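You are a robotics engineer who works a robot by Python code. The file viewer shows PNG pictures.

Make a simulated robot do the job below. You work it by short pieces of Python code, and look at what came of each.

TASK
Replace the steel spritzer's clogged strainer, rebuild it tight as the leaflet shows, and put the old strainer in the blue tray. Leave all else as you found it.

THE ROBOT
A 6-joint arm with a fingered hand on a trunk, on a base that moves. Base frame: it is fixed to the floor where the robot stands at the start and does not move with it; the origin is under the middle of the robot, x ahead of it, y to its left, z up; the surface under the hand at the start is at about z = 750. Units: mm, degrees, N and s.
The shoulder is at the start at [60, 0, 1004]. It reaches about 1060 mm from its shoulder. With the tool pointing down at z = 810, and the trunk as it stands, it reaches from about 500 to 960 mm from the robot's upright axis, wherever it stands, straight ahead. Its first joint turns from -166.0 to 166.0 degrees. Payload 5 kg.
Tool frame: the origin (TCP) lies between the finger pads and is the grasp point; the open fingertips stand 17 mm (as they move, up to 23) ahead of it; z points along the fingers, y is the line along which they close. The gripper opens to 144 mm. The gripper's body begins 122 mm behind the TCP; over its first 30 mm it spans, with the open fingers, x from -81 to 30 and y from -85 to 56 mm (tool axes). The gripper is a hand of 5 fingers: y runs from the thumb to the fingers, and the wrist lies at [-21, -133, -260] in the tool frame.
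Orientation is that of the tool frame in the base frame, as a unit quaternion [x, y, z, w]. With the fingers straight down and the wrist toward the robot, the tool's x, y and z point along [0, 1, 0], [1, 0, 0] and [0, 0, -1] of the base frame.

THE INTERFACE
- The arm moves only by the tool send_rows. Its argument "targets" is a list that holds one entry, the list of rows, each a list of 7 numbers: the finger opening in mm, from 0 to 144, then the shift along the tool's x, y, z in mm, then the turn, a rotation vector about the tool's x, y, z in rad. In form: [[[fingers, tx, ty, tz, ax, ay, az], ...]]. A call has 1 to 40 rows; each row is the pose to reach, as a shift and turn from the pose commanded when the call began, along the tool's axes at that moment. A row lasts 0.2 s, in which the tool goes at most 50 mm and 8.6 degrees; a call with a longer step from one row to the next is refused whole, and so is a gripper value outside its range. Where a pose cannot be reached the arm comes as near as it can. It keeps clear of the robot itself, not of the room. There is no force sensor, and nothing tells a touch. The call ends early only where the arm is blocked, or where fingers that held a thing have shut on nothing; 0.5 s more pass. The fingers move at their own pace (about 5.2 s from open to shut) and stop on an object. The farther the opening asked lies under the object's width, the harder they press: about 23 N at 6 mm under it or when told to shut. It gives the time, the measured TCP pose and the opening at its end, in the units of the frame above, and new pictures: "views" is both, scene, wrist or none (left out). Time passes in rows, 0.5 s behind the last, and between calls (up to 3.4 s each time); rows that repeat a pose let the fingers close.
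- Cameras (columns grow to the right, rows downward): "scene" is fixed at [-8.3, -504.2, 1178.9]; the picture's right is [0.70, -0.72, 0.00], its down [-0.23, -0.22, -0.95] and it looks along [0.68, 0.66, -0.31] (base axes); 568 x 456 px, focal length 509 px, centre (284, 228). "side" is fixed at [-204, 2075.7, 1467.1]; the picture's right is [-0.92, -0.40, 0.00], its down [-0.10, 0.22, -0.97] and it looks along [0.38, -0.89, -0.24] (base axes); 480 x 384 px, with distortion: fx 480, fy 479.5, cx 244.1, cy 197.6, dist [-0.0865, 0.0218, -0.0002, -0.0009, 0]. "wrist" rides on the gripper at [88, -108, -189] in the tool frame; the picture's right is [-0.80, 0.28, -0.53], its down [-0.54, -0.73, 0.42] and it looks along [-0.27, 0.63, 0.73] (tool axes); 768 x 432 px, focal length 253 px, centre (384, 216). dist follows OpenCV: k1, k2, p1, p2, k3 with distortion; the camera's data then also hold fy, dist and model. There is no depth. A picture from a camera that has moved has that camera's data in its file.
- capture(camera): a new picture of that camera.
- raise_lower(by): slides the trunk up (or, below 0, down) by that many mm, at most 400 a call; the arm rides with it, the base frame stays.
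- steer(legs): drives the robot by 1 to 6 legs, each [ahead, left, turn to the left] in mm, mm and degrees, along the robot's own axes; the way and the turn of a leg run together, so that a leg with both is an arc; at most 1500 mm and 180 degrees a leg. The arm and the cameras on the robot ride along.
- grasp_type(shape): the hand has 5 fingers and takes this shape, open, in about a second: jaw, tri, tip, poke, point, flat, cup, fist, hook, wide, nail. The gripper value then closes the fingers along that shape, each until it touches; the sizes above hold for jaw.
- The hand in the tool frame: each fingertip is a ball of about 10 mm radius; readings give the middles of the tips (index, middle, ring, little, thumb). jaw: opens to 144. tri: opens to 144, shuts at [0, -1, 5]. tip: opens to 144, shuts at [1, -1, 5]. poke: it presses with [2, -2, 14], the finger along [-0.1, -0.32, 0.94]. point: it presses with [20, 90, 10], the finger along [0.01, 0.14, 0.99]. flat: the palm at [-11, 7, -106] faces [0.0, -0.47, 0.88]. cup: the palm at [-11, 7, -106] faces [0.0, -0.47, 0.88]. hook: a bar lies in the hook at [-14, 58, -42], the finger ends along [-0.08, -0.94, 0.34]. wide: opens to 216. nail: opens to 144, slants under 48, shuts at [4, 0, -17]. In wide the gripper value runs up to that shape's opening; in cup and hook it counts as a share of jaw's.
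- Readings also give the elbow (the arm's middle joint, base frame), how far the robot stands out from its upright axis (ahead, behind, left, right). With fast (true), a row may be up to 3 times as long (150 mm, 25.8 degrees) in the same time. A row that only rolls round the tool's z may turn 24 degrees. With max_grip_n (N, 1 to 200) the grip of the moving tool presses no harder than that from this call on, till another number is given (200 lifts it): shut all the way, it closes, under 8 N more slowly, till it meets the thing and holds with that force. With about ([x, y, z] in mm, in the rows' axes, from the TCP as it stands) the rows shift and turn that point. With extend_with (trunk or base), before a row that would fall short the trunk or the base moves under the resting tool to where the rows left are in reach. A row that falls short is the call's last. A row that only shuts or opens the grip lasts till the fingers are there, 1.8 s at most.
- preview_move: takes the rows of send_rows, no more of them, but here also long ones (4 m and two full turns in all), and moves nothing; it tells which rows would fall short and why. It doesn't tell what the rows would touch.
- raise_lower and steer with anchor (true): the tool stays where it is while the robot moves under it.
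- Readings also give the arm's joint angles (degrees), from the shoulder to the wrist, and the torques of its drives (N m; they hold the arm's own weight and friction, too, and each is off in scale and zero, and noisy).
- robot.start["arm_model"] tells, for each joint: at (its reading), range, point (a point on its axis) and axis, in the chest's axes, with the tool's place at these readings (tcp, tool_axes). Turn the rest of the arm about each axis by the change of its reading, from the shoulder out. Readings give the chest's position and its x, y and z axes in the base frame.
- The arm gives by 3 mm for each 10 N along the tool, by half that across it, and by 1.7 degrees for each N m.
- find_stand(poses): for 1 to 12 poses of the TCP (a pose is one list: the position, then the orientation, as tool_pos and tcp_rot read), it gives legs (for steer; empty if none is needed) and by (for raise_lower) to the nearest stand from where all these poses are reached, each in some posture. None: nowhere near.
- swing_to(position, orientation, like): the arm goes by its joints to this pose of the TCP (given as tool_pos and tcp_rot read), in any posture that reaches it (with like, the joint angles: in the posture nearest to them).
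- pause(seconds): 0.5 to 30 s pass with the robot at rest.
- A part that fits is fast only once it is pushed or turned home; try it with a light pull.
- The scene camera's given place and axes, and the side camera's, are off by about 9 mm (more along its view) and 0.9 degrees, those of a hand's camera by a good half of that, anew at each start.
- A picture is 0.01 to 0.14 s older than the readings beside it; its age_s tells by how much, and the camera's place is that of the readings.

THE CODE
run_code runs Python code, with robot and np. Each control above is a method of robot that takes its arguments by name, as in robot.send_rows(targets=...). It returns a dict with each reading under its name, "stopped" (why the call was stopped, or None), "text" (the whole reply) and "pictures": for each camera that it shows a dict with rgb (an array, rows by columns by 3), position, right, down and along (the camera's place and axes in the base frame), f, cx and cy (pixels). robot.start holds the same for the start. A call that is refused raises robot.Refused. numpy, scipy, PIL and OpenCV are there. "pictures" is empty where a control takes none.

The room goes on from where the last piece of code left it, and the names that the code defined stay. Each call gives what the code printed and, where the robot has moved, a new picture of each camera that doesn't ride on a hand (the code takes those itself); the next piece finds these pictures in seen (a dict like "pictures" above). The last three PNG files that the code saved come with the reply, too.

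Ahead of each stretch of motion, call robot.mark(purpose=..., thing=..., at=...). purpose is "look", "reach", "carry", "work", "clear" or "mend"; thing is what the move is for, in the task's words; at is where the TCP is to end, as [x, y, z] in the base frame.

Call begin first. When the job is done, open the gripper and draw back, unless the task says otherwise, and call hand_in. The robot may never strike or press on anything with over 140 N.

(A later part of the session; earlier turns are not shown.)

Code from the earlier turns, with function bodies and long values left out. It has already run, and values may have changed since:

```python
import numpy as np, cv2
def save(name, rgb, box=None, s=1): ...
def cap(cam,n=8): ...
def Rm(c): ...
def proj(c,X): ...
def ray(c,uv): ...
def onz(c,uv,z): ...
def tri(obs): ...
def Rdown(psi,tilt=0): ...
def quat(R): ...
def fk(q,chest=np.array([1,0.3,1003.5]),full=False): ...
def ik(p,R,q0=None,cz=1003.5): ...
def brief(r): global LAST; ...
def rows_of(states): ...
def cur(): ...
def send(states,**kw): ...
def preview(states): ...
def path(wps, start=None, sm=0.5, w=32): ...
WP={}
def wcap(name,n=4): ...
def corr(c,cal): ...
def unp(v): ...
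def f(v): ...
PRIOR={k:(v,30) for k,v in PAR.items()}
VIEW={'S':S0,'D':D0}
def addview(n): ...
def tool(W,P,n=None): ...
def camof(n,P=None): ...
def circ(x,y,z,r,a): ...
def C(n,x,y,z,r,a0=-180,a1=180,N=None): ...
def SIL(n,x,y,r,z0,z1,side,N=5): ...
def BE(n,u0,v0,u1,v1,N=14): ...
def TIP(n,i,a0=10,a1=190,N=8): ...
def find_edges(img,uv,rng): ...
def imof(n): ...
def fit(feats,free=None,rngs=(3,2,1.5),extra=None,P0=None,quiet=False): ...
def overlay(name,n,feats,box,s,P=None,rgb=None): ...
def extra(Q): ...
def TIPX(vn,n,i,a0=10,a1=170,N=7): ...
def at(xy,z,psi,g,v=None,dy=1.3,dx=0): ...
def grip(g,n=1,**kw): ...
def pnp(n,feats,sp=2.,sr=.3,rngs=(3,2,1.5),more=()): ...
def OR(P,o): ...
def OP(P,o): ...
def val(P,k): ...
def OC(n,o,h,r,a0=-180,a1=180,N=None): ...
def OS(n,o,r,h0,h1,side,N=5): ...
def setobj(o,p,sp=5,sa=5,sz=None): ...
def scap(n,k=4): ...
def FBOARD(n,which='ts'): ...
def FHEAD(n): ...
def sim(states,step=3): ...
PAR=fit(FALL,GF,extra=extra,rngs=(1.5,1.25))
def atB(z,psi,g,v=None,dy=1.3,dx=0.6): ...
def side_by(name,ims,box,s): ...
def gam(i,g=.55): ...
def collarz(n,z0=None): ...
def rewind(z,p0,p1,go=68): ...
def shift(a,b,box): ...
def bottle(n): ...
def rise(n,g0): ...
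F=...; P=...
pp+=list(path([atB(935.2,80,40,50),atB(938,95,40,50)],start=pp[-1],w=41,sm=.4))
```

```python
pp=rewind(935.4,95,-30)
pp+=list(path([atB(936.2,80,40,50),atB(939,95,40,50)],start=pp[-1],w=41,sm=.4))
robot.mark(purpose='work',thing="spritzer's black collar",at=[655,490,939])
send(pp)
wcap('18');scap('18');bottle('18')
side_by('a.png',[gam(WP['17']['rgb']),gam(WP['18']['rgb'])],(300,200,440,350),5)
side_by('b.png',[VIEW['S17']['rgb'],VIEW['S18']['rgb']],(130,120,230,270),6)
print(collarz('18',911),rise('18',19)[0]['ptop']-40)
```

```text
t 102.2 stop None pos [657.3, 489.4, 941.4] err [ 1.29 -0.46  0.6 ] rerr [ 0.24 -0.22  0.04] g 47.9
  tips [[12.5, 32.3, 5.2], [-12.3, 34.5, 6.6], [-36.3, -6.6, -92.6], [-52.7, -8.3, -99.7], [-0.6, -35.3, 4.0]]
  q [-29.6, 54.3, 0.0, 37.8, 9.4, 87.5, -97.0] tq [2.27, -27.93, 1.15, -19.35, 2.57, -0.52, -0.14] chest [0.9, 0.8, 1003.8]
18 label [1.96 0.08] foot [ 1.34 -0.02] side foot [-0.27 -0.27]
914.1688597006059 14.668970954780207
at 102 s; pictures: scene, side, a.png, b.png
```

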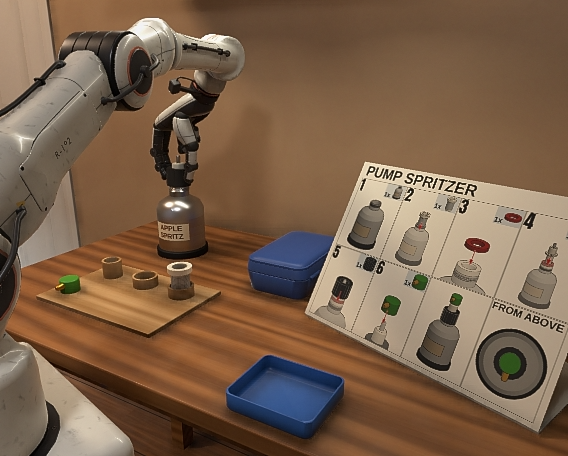

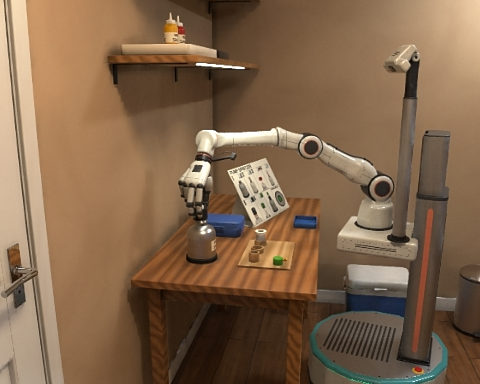

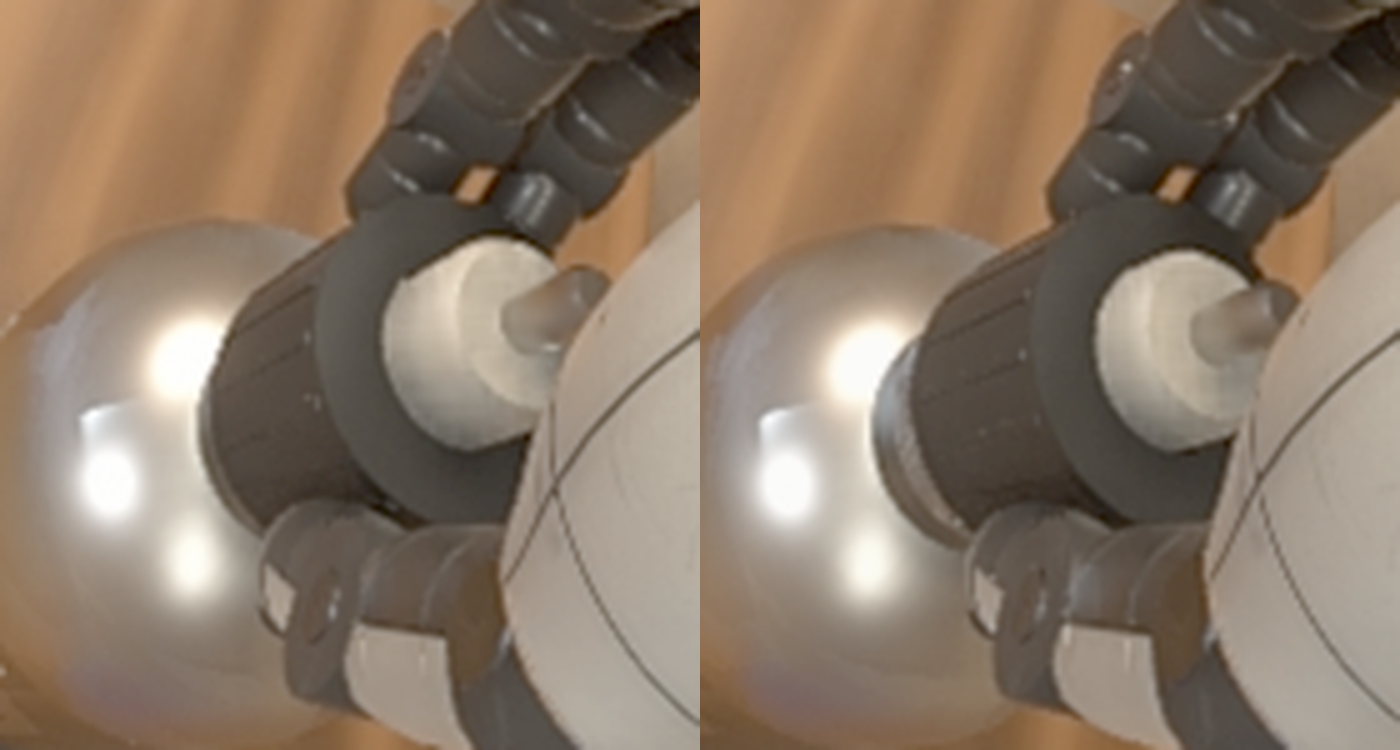

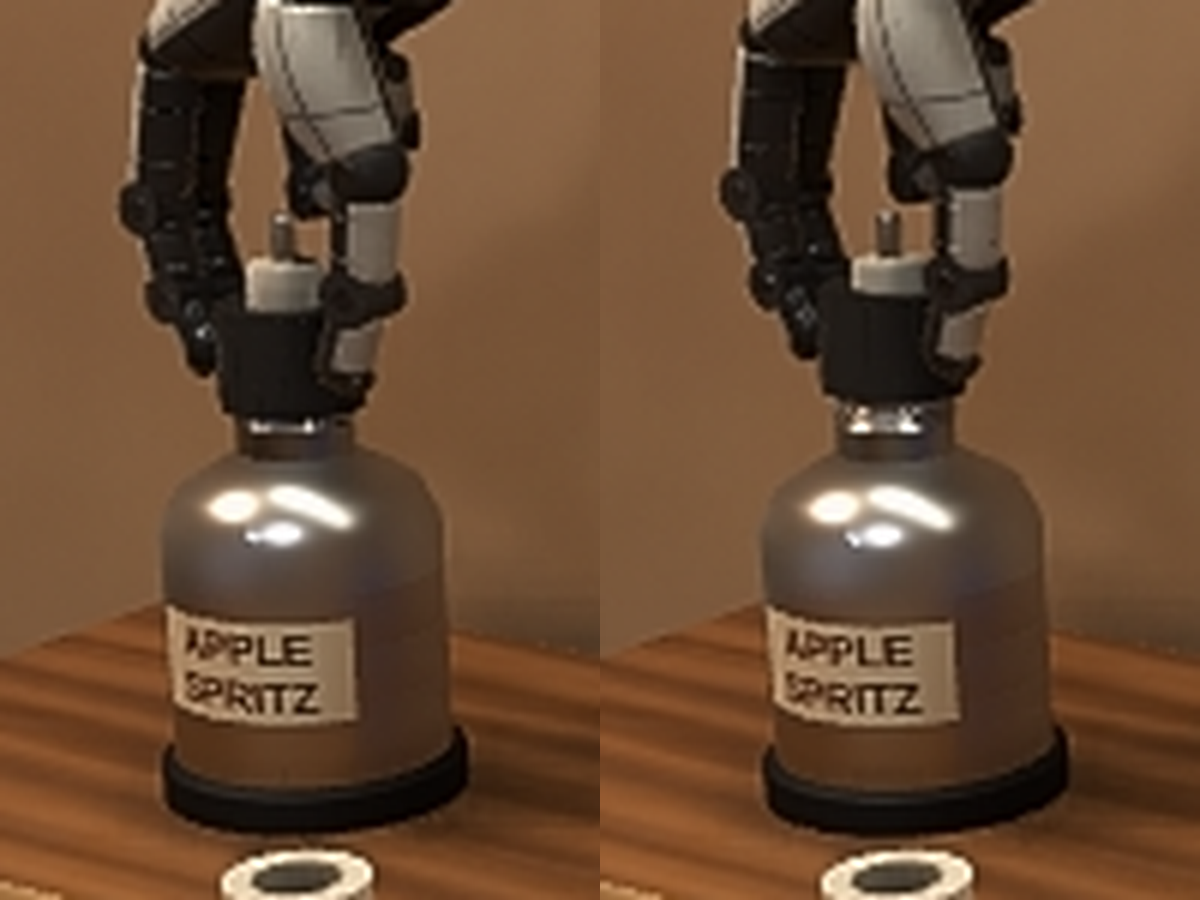

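```python
robot.mark(purpose='carry',thing="spritzer's black collar",at=[383,333,782])
B=np.array([655.0,490.6])
send(path([atB(947,95,40,25),atB(972,84,40,35)],sm=.4))
wcap('19');scap('19');bottle('19')
side_by('a.png',[gam(WP['18']['rgb']),gam(WP['19']['rgb'])],(300,200,440,350),5)
side_by('b.png',[VIEW['S18']['rgb'],VIEW['S19']['rgb']],(130,120,230,270),6)
```

```text
t 104.1 stop None pos [656.7, 490.0, 973.0] err [ 1.54  0.06 -0.8 ] rerr [-0.11  0.01  0.27] g 48.3
  tips [[12.0, 33.1, 5.2], [-12.3, 34.5, 6.6], [-36.3, -6.6, -92.6], [-52.7, -8.3, -99.7], [-0.6, -35.3, 4.0]]
  q [-30.4, 47.4, 0.0, 45.0, 9.3, 79.3, -83.6] tq [0.6, -28.04, 0.79, -17.96, 2.5, -0.2, 0.02] chest [1.1, 1.0, 1003.8]
19 label [1.98 0.06] foot [ 1.33 -0.01] side foot [-0.22 -0.27]
at 104 s; pictures: scene, side, a.png, b.png
```

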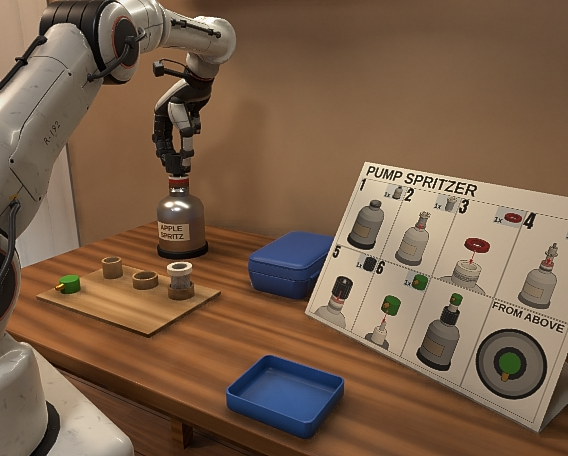

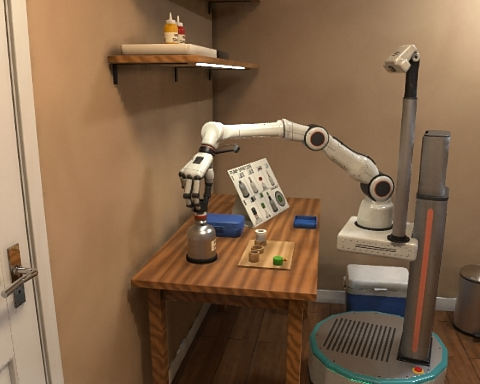

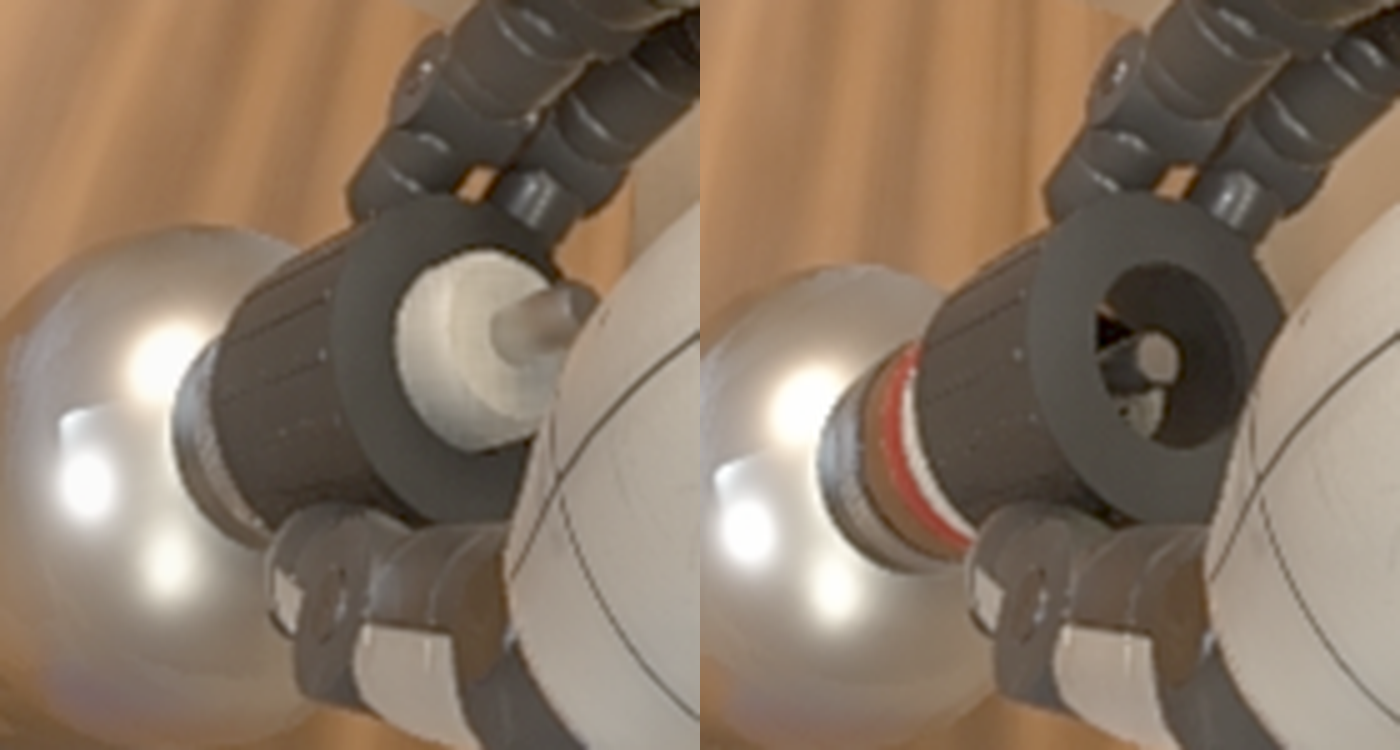

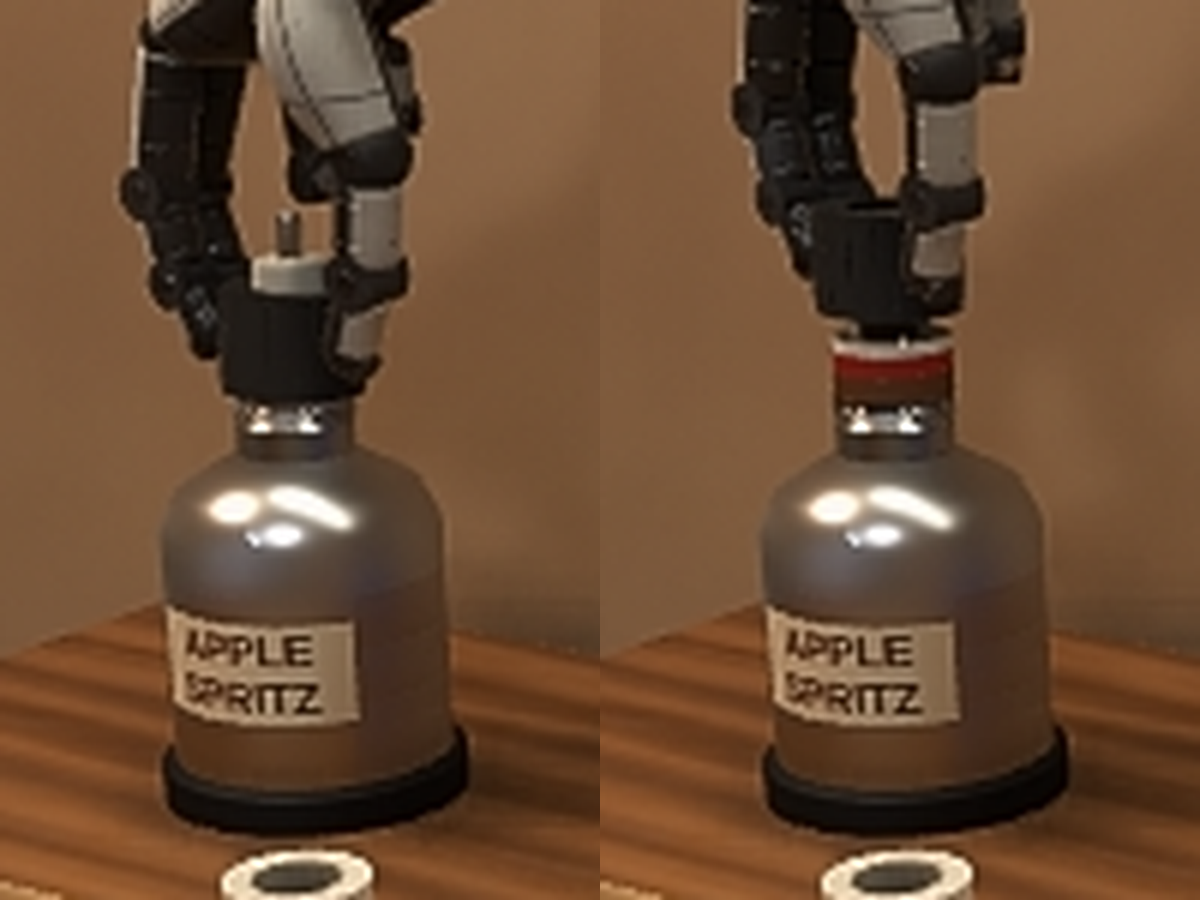

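```python
def FTOP(n): return [BE(n,1,-.95,1,.95,30),BE(n,-.95,1,.95,1),C(n,'tx','ty','tz','tri'),C(n,'sx','sy','sz','sri')]
fr=setobj('K_',[656,491,948])
def FCOL(n): return [OC(n,'K_',0,28.3,-65,10),OC(n,'K_',40,28.3,-150,40),OC(n,'K_',40,16.3,-170,60),OC('S'+n,'K_',0,28.3,-70,-35,4),OS('S'+n,'K_',28.4,2,15,-1,4),OC('S'+n,'K_',40,28.3,170,220,5)]
PAR=fit(FCOL('19'),fr)
dz=973-PAR['K_z'];print('below tcp',dz);assert 22<dz<29
KP=np.array([383,334.])
zs=756.8+dz-1.6
pp=path([atB(1030,80,40,80),at([600,470],1032,80,40,160),at(KP+[25,10],900,80,40,230),at(KP,830,80,40,180),at(KP,zs+9,80,40,70),at(KP,zs,80,40,20)])
send(pp)
wcap('20');scap('20')
F20=[BE('20',-1,-.95,-1,.95,24),BE('20',-.95,1,-.5,1,8),C('20','nx','ny','nz','nri')]
overlay('w.png','20',F20,(200,100,600,432),3)
save('b.png',VIEW['S20']['rgb'],(30,140,230,330),6)
save('c.png',VIEW['S20']['rgb'],(155,148,205,205),16)
```

```text
n 85 med 0.29 K_x=656.45(0.18), K_y=489.73(0.38), K_z=948.95(0.45), K_a=0.33(0.33), K_b=2.83(0.25)
below tcp 24.05463356115456
t 108.7 stop None pos [383.2, 333.5, 784.4] err [0.43 0.78 5.15] rerr [ 0.   0.  -0.1] g 50.6
  tips [[12.2, 32.8, 5.1], [-11.5, 34.1, 5.2], [-36.3, -6.6, -92.6], [-52.7, -8.3, -99.7], [-0.8, -34.9, 4.4]]
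  q [-31.7, 9.4, 0.0, 133.3, 61.3, 33.2, -117.5] tq [0.27, -11.84, 0.31, -9.25, 0.34, 0.12, 0.02] chest [-0.3, 0.7, 1004.5]
at 109 s; pictures: scene, side, w.png, b.png, c.png
```

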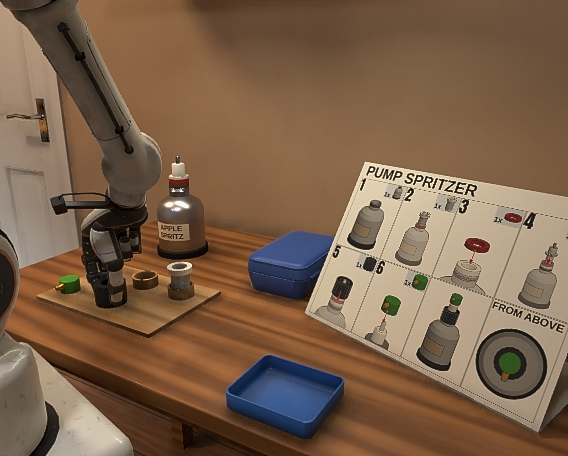

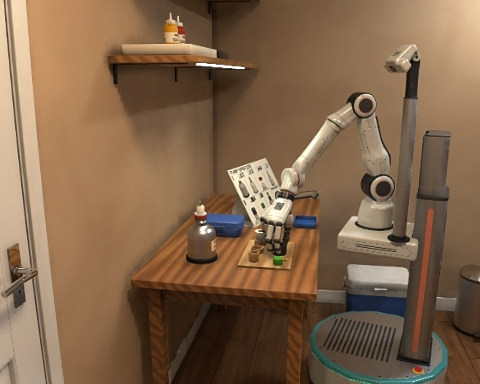

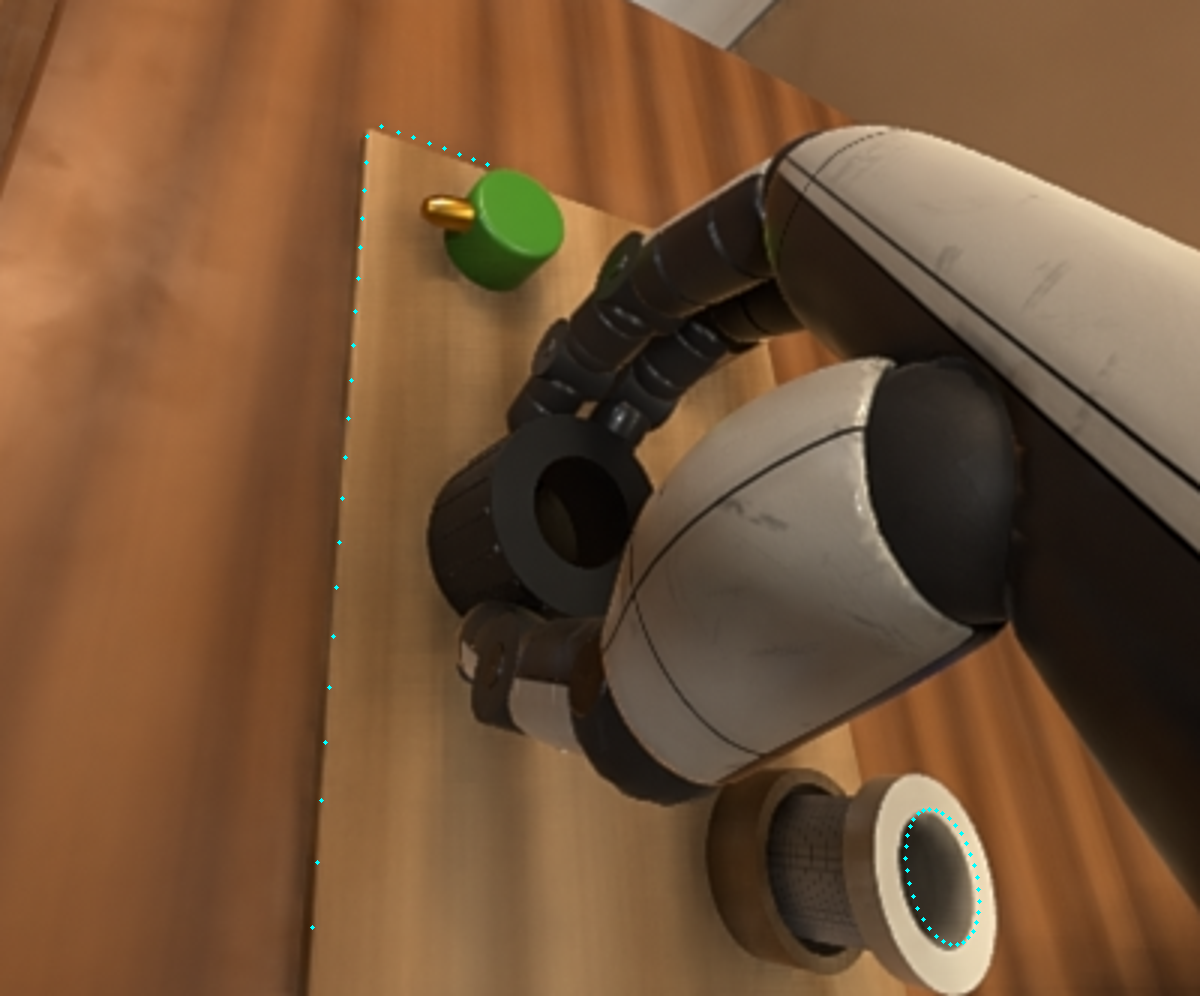

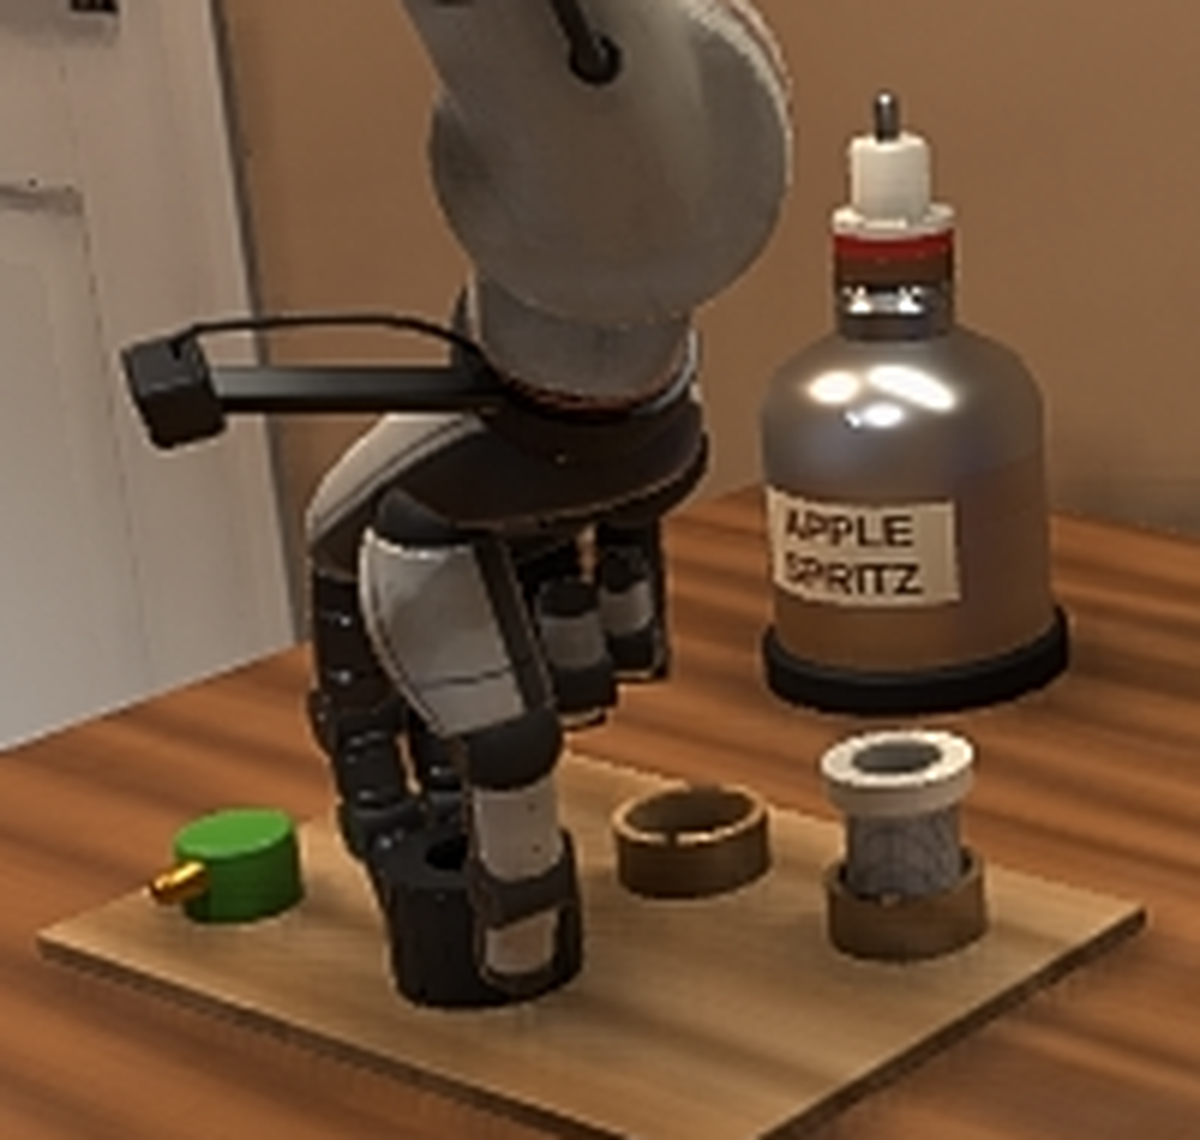

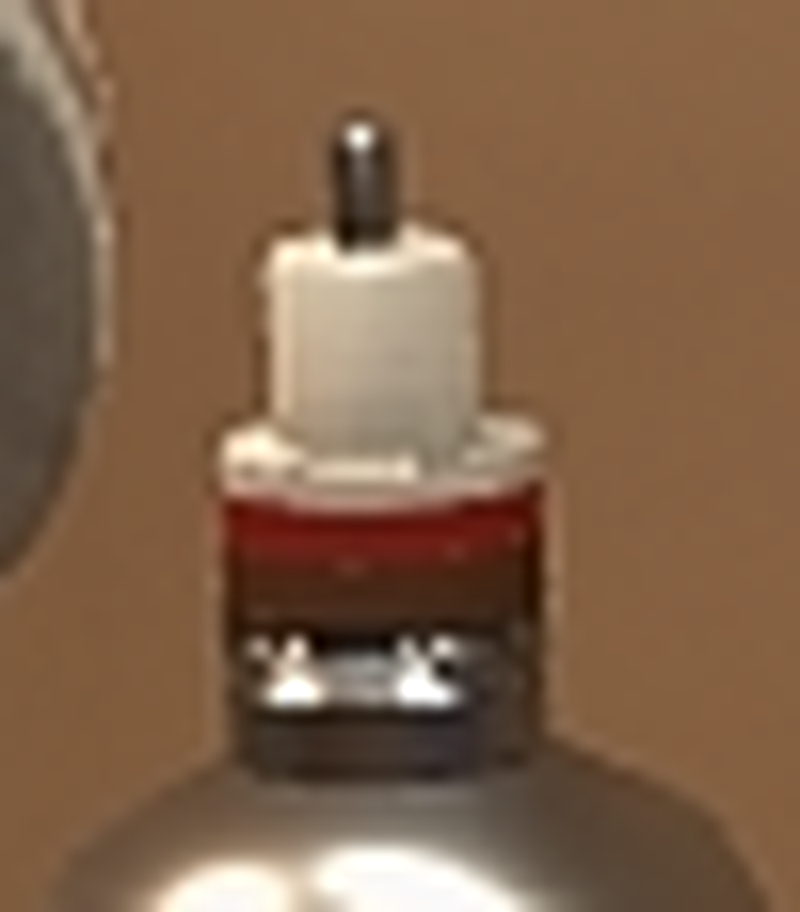

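```python
pnp('20',F20+[C('20','nx','ny','nz','nro',90,270)],sp=3)
fr=setobj('K_',[382,334,758])
FK=FCOL('20')+[OC('S20','K_',0,28.3,-40,80,10),OS('S20','K_',28.4,2,15,1,4)]
PAR=fit(FK,fr)
c=camof('S')
def zat(uv,r,xy=(656.5,489)):
    d=ray(c,uv);D=np.linalg.norm(np.array(xy)-c['position'][:2])-r;return (c['position']+d*D/np.linalg.norm(d[:2]))[2]
for nm,v,r in [('stem top',125,0),('pump top',265,15),('flange top',475,23.5),('gasket top',512,23.5),('str top',567,23.5),('neck top',630,23.5),('neck bot',782,23.5)]:print(nm,zat((155+380/16,148+v/16),r))
overlay('a.png','20',FK,(320,215,430,325),6,rgb=gam(WP['20']['rgb']))
```

```text
n 88 med 0.12 
 view 20 [-0.51  0.97  2.57 -0.16  0.24 -0.03] tool [382.03 333.18 781.62]
n 107 med 0.24 K_x=383.48(0.15), K_y=332.76(0.29), K_z=758.14(0.32), K_a=0.15(0.31), K_b=0.88(0.21)
stem top 984.9194074469434
pump top 967.044133425384
flange top 937.8890589493641
gasket top 932.430177425323
str top 924.2884800601801
neck top 914.9224369025618
neck bot 892.147020249369
at 109 s; pictures: a.png
```

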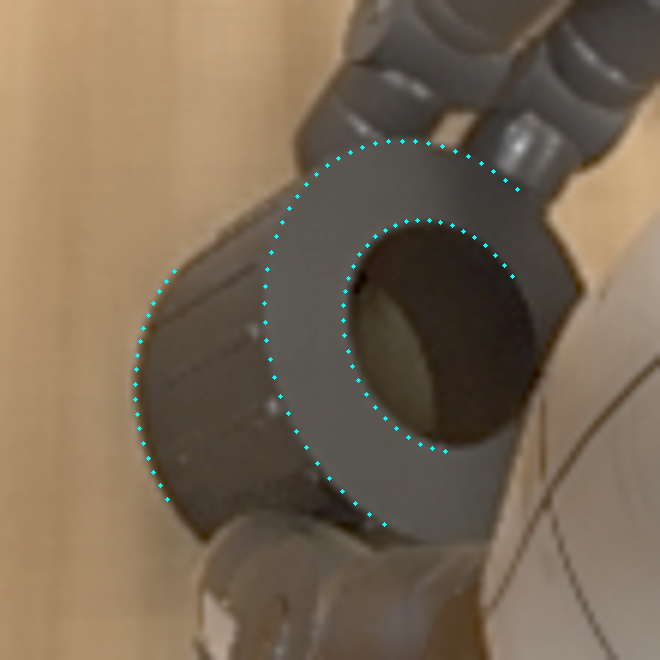

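```python
robot.mark(purpose='clear',thing="spritzer's black collar",at=[383,333,830])
rel=grip(70)
send(rel+list(path([at(KP,830,80,72,110)],start=rel[-1],sm=.4)))
wcap('21');scap('21')
B=np.array([657.0,488.9])
robot.mark(purpose='reach',thing="spritzer's pump",at=[657,487,959])
pp=path([at([450,375],950,80,64,220),at([595,462],1022,80,58,220),atB(1018,80,56,180),atB(959,80,52,80,dy=1.8)])
send(pp)
wcap('22');scap('22')
save('a.png',WP['22']['rgb'],(250,200,450,370),6)
save('b.png',VIEW['S22']['rgb'],(30,120,230,330),5)
```

```text
t 111.2 stop None pos [381.0, 332.5, 829.8] err [-1.77 -0.22 -0.2 ] rerr [-0.1   0.12 -0.1 ] g 71.2
  tips [[13.1, 46.7, 5.5], [-11.6, 46.0, 5.3], [-35.4, -10.0, -79.8], [-51.0, -12.0, -88.2], [-0.4, -47.3, 5.0]]
  q [-31.7, 3.1, 0.0, 132.1, 48.6, 37.0, -105.2] tq [1.4, -13.84, 0.91, -15.3, 1.45, 0.62, 0.07] chest [0.1, 1.1, 1004.3]
t 114.9 stop None pos [655.4, 487.3, 959.1] err [-1.58 -0.42 -1.7 ] rerr [-0.1   0.12 -0.1 ] g 53.2
  tips [[11.3, 36.0, 5.8], [-11.9, 36.3, 5.1], [-34.9, -9.7, -77.7], [-51.0, -12.0, -88.2], [0.1, -37.9, 3.5]]
  q [-30.6, 44.9, 0.0, 51.3, 11.2, 72.5, -79.2] tq [0.54, -27.34, 0.3, -19.28, 2.14, -0.23, 0.12] chest [0.6, 2.1, 1004.3]
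at 115 s; pictures: scene, side, a.png, b.png
```

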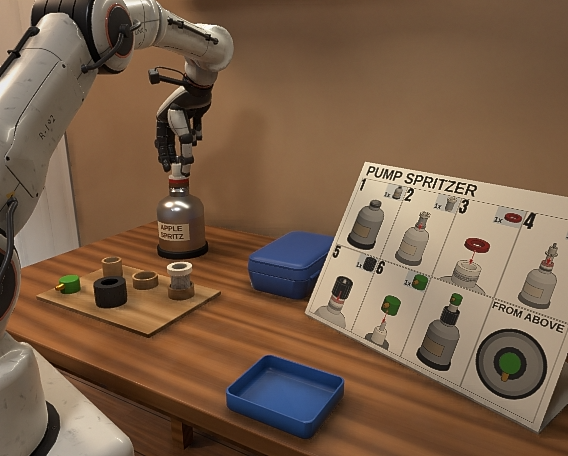

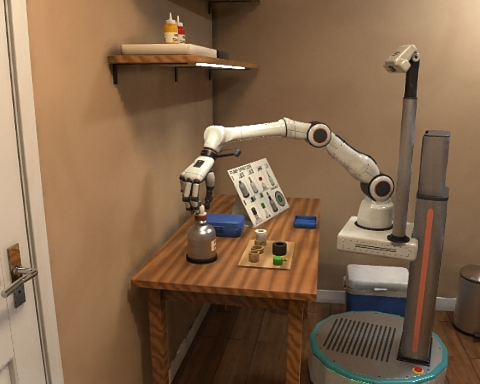

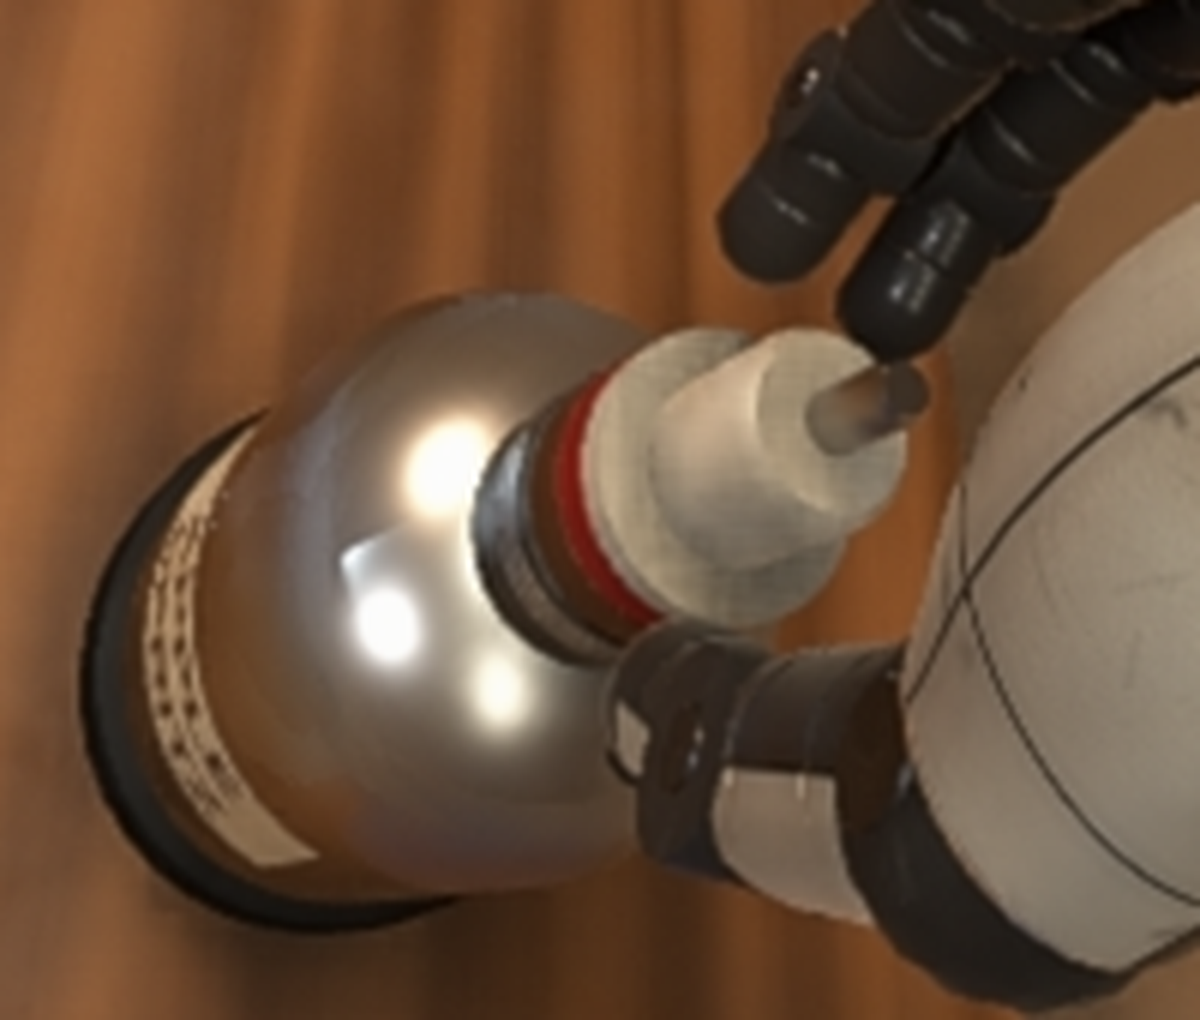

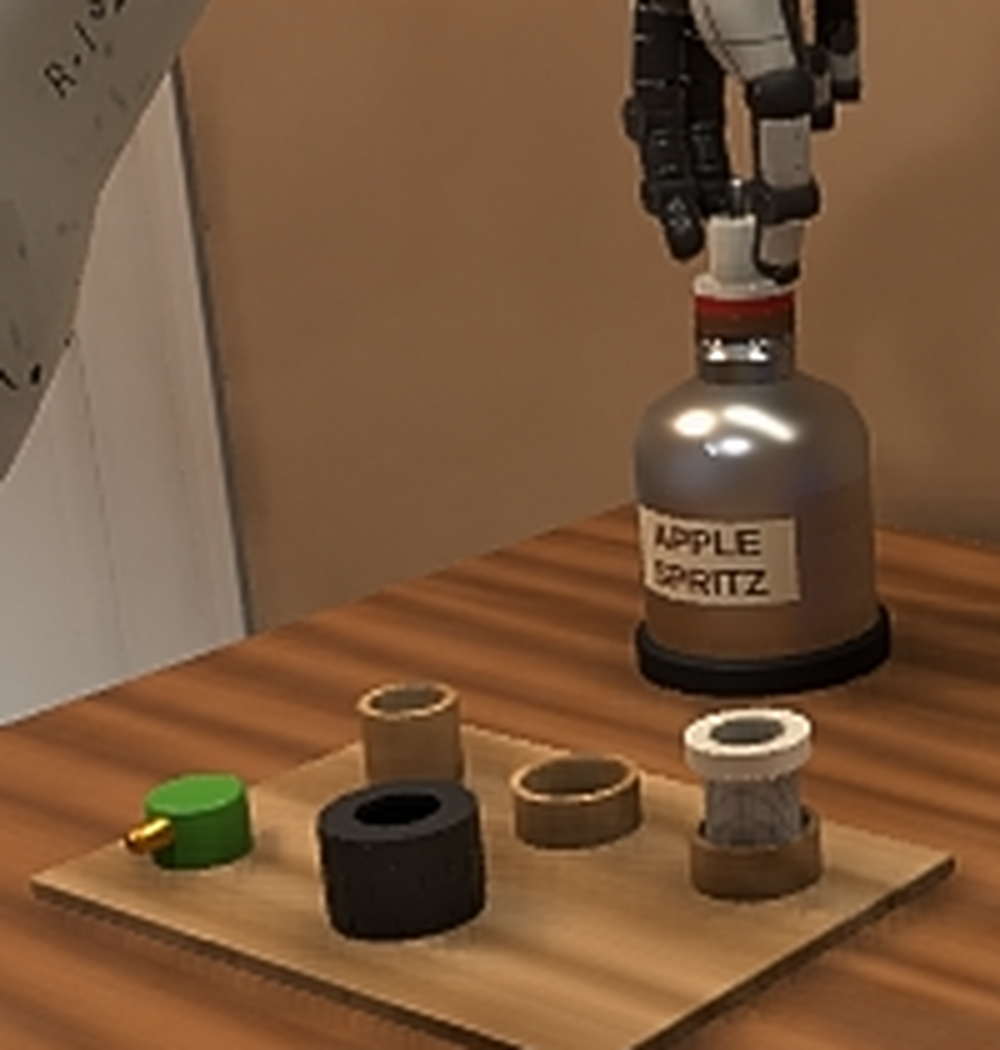

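```python
def setp(**kw):
    for k,(v,s) in kw.items():PAR[k]=v;PRIOR[k]=(v,s)
    return list(kw)
more=setp(Nx=(657,3),Ny=(488.9,3),zneck=(914.6,2),zstr=(924.3,2),zgas=(932.4,2),zfl=(936.5,2),zpt=(969.5,2),zst=(986,2),rn=(23.5,1),rs=(4.5,1),pr=(15,1))
def FBOT(n,x='Nx',y='Ny'): return [C(n,x,y,'fz0','fr',-75,75),C('S'+n,x,y,'fz0','fr',-80,80),C('D'+n,x,y,'fz0','fr',-80,80)]
n='22'
F22=[BE(n,1,-.95,1,.95,30),BE(n,-.3,1,.95,1),C(n,'tx','ty','tz','tri'),C(n,'sx','sy','sz','sri')]+FBOT(n)+[C(n,'Nx','Ny','zneck','rn',-60,40),C(n,'Nx','Ny','zstr','rn',-60,40),C(n,'Nx','Ny','zgas','rn',-60,35),C(n,'Nx','Ny','zfl','rn',-130,-85),C(n,'Nx','Ny','zfl','rn',95,130),C(n,'Nx','Ny','zpt','pr',-150,140),C(n,'Nx','Ny','zst','rs',100,200,5),C(n,'Nx','Ny','zpt','rs',-70,70,5),TIP(n,0),TIP(n,1,120,200,4)]
F22+=[SIL('S20','Nx','Ny','rn',896,930,sd,8) for sd in (1,-1)]+[SIL('S20','Nx','Ny','pr',945,965,sd,5) for sd in (1,-1)]+[C('S20','Nx','Ny','zgas','rn',-50,50),C('S20','Nx','Ny','zstr','rn',-50,50)]
pnp(n,F22,more=more,rngs=(2,1.5,1.25))
overlay('a.png',n,F22,(250,200,450,370),6)
```

```text
n 302 med 0.15 Nx=656.84(0.14), Ny=488.87(0.17), zneck=909.28(0.44), zstr=924.09(0.31), zgas=933.59(0.34), zfl=938.82(0.69), zpt=966.49(0.34), zst=985.81(0.49), rn=23.36(0.17), rs=3.99(0.21), pr=14.35(0.10)
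 view 22 [-1.41 -0.02 -1.16  0.15 -0.25 -0.12] tool [655.34 487.2  959.43]
at 115 s; pictures: a.png
```

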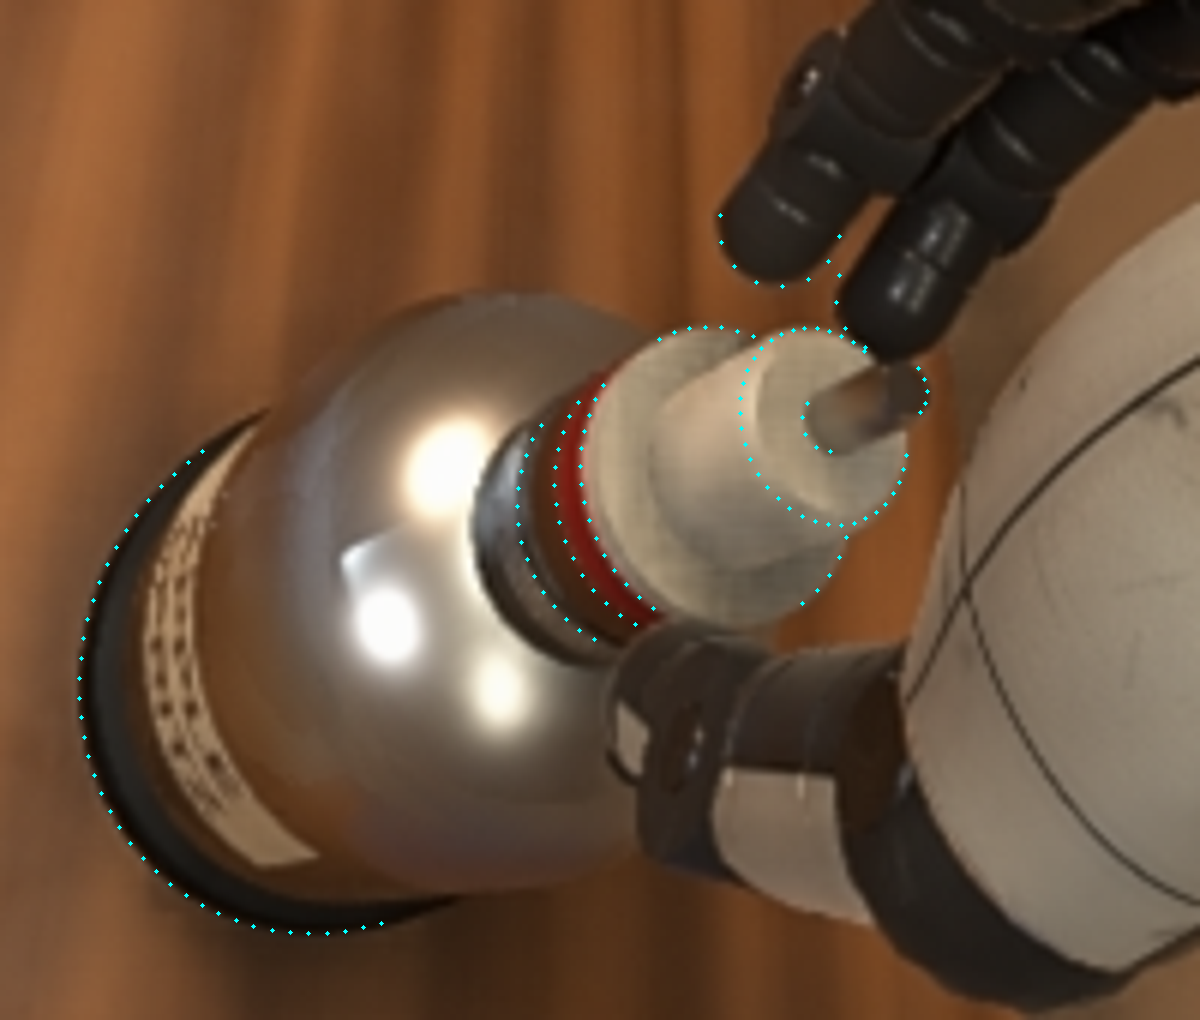

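```python
B=np.array([657.6,488.9])
robot.mark(purpose='carry',thing="spritzer's pump",at=[448,446,825])
pp=[atB(959,80,46,dy=1.8),atB(959,80,14,dy=1.8),atB(959,80,14,dy=1.8)]
pp+=list(path([atB(967,80,14,20,dy=1.8),atB(1030,80,14,55,dy=1.8)],start=pp[-1]))
send(pp,max_grip_n=13)
wcap('23');scap('23');bottle('23')
save('a.png',WP['23']['rgb'],(250,200,450,370),6)
save('b.png',VIEW['S23']['rgb'],(140,100,220,210),9)
```

```text
t 119.0 stop None pos [657.9, 488.8, 1032.0] err [0.32 1.08 0.2 ] rerr [-0.1   0.12 -0.1 ] g 23.4
  tips [[12.2, 19.7, 6.1], [-11.5, 21.8, 4.2], [-35.0, -5.8, -93.5], [-52.5, -8.1, -101.1], [-0.4, -22.3, 3.6]]
  q [-30.6, 47.0, 0.0, 37.7, 4.2, 85.0, -77.4] tq [0.65, -27.34, 0.17, -18.39, 2.13, -0.24, 0.09] chest [0.7, 2.2, 1004.3]
23 label [2.   0.09] foot [ 1.32 -0.03] side foot [-0.22 -0.3 ]
at 119 s; pictures: scene, side, a.png, b.png
```

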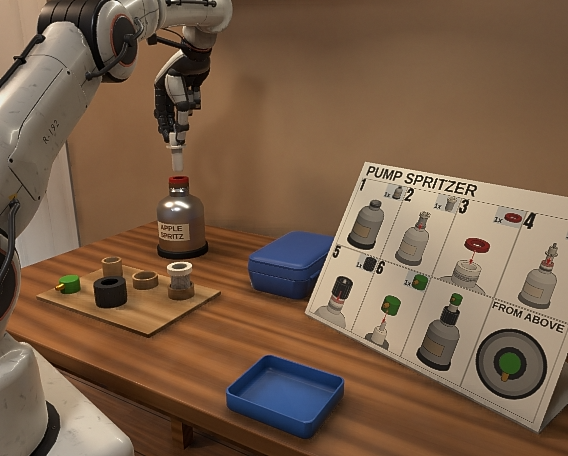

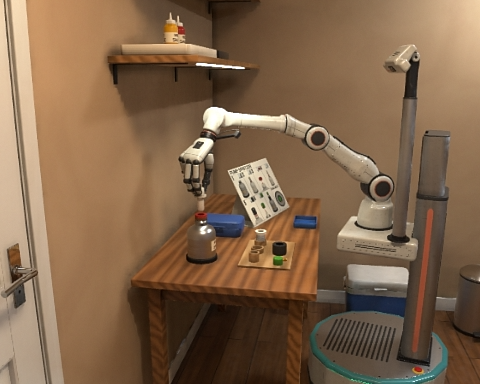

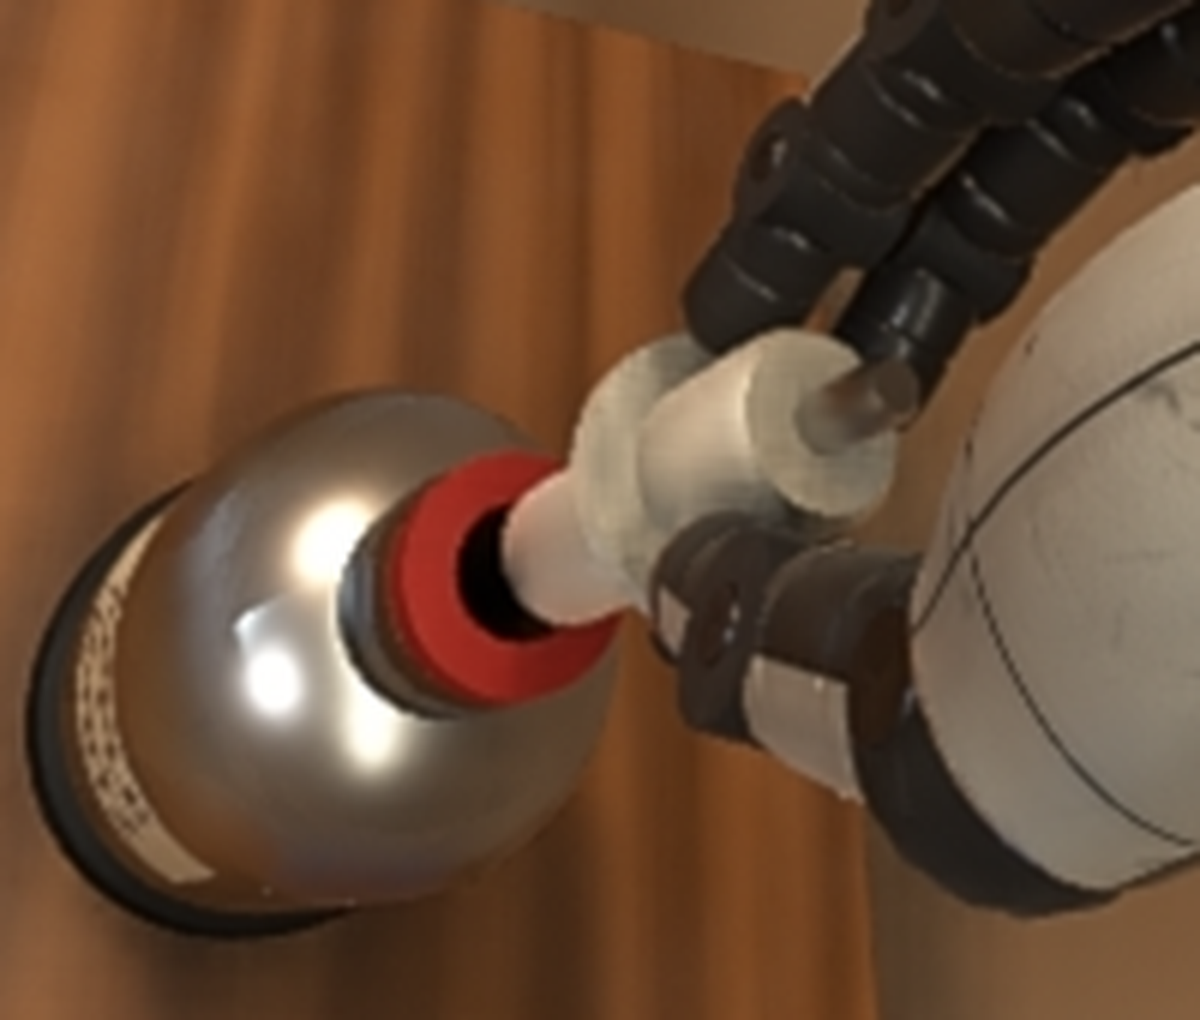

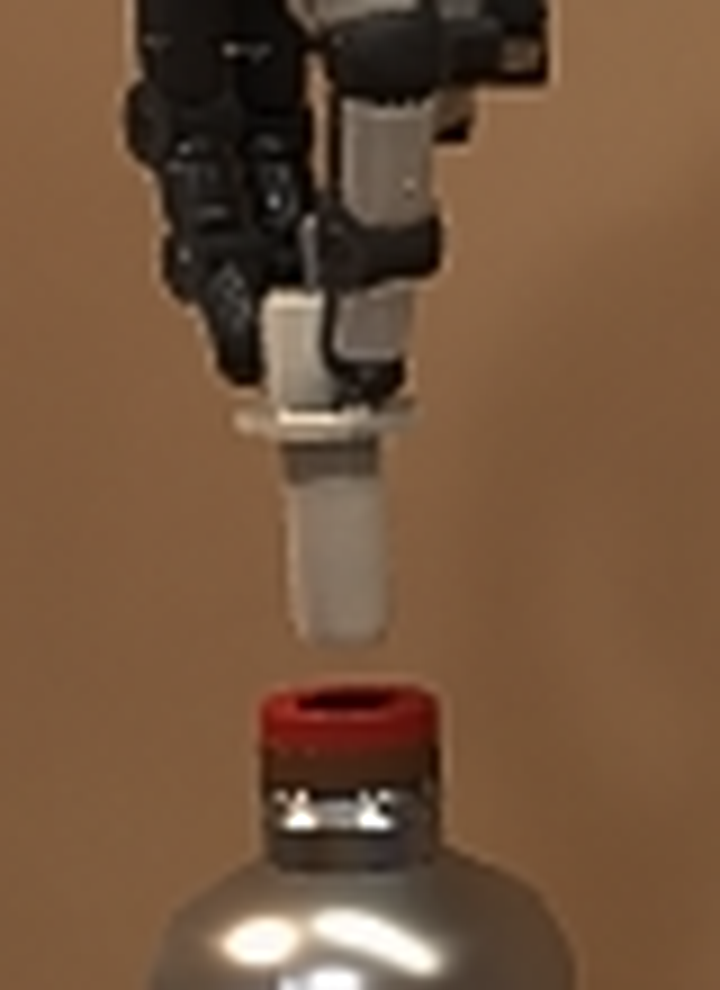

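```python
n='23'
def FENV(n): return [BE(n,1,-.95,1,.95,30),BE(n,-.3,1,.95,1),C(n,'sx','sy','sz','sri'),C(n,'Nx','Ny','fz0','fr',-75,75)]
pnp(n,FENV(n)+[C(n,'tx','ty','tz','tri')])
fr=setobj('P_',[657,488.9,1010])+setp(pl=(-59,3),ptr=(12.3,1),pfr=(23,1),pth=(29,2))
def FPUMP(n): return [OC(n,'P_','pth',14.4,70,235),OC(n,'P_',0,'pfr',-115,-50),OC(n,'P_','pl','ptr',-80,80),OC(n,'P_','pth',4,-70,70,5),OS(n,'P_',14.5,8,26,-1),OS('S'+n,'P_','ptr',-54,-20,1,8),OS('S'+n,'P_','ptr',-54,-20,-1,8),OS('S'+n,'P_',14.8,10,27,-1),OC('S'+n,'P_','pl',11,-50,50),OC('S'+n,'P_',-4,'pfr',-30,30),OS('D'+n,'P_','ptr',-54,-25,1,5),OS('D'+n,'P_','ptr',-54,-25,-1,5)]
PAR=fit(FPUMP(n),fr,rngs=(2,1.5,1.25))
fr=setobj('G_',[657,488.9,932.5],sa=.2)+setp(gro=(23.3,1),gri=(13.5,1))
FG=[OC(n,'G_',0,'gro',-125,-75),OC(n,'G_',0,'gro',80,140),OC(n,'G_',0,'gri',-100,110),OC('S'+n,'G_',0,'gro',120,240),OS('S'+n,'G_','gro',-7,-1,1,3),OS('S'+n,'G_','gro',-7,-1,-1,3)]
PAR=fit(FG,fr,rngs=(2,1.5,1.25))
overlay('a.png',n,FPUMP(n)+FG,(290,230,420,340),8)
overlay('b.png','S'+n,FPUMP(n)+FG,(150,120,210,200),10)
def inhand(n,o,h=0):
    p,R=tool(WP[n],PAR,n);X=OP(PAR,o)+OR(PAR,o)@np.array([0,0,h]);print(o,h,'world',X,'rel',X-p,'tool',R.T@(X-p));return X,X-p
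inhand(n,'P_');inhand(n,'P_',PAR['pl'])
```

```text
n 116 med 0.1 
 view 23 [-0.72  0.54 -0.35  0.16 -0.08 -0.11] tool [ 656.62  487.75 1031.25]
n 94 med 0.22 P_x=655.38(0.34), P_y=487.62(0.31), P_z=1009.72(0.52), P_a=-0.09(0.42), P_b=-0.07(0.45), pl=-57.00(0.73), ptr=11.75(0.20), pfr=23.05(0.16), pth=30.13(0.54)
n 50 med 0.1 G_x=656.49(0.24), G_y=487.91(0.22), G_z=931.62(0.36), G_a=-0.01(0.20), G_b=0.01(0.20), gro=23.19(0.12), gri=13.12(0.18)
P_ 0 world [ 655.38  487.62 1009.72] rel [ -1.25  -0.13 -21.52] tool [ 1.22 -0.41 21.52]
P_ -57.004847264600905 world [655.45 487.53 952.72] rel [ -1.18  -0.22 -78.53] tool [ 1.19 -0.65 78.52]
at 119 s; pictures: a.png, b.png
```

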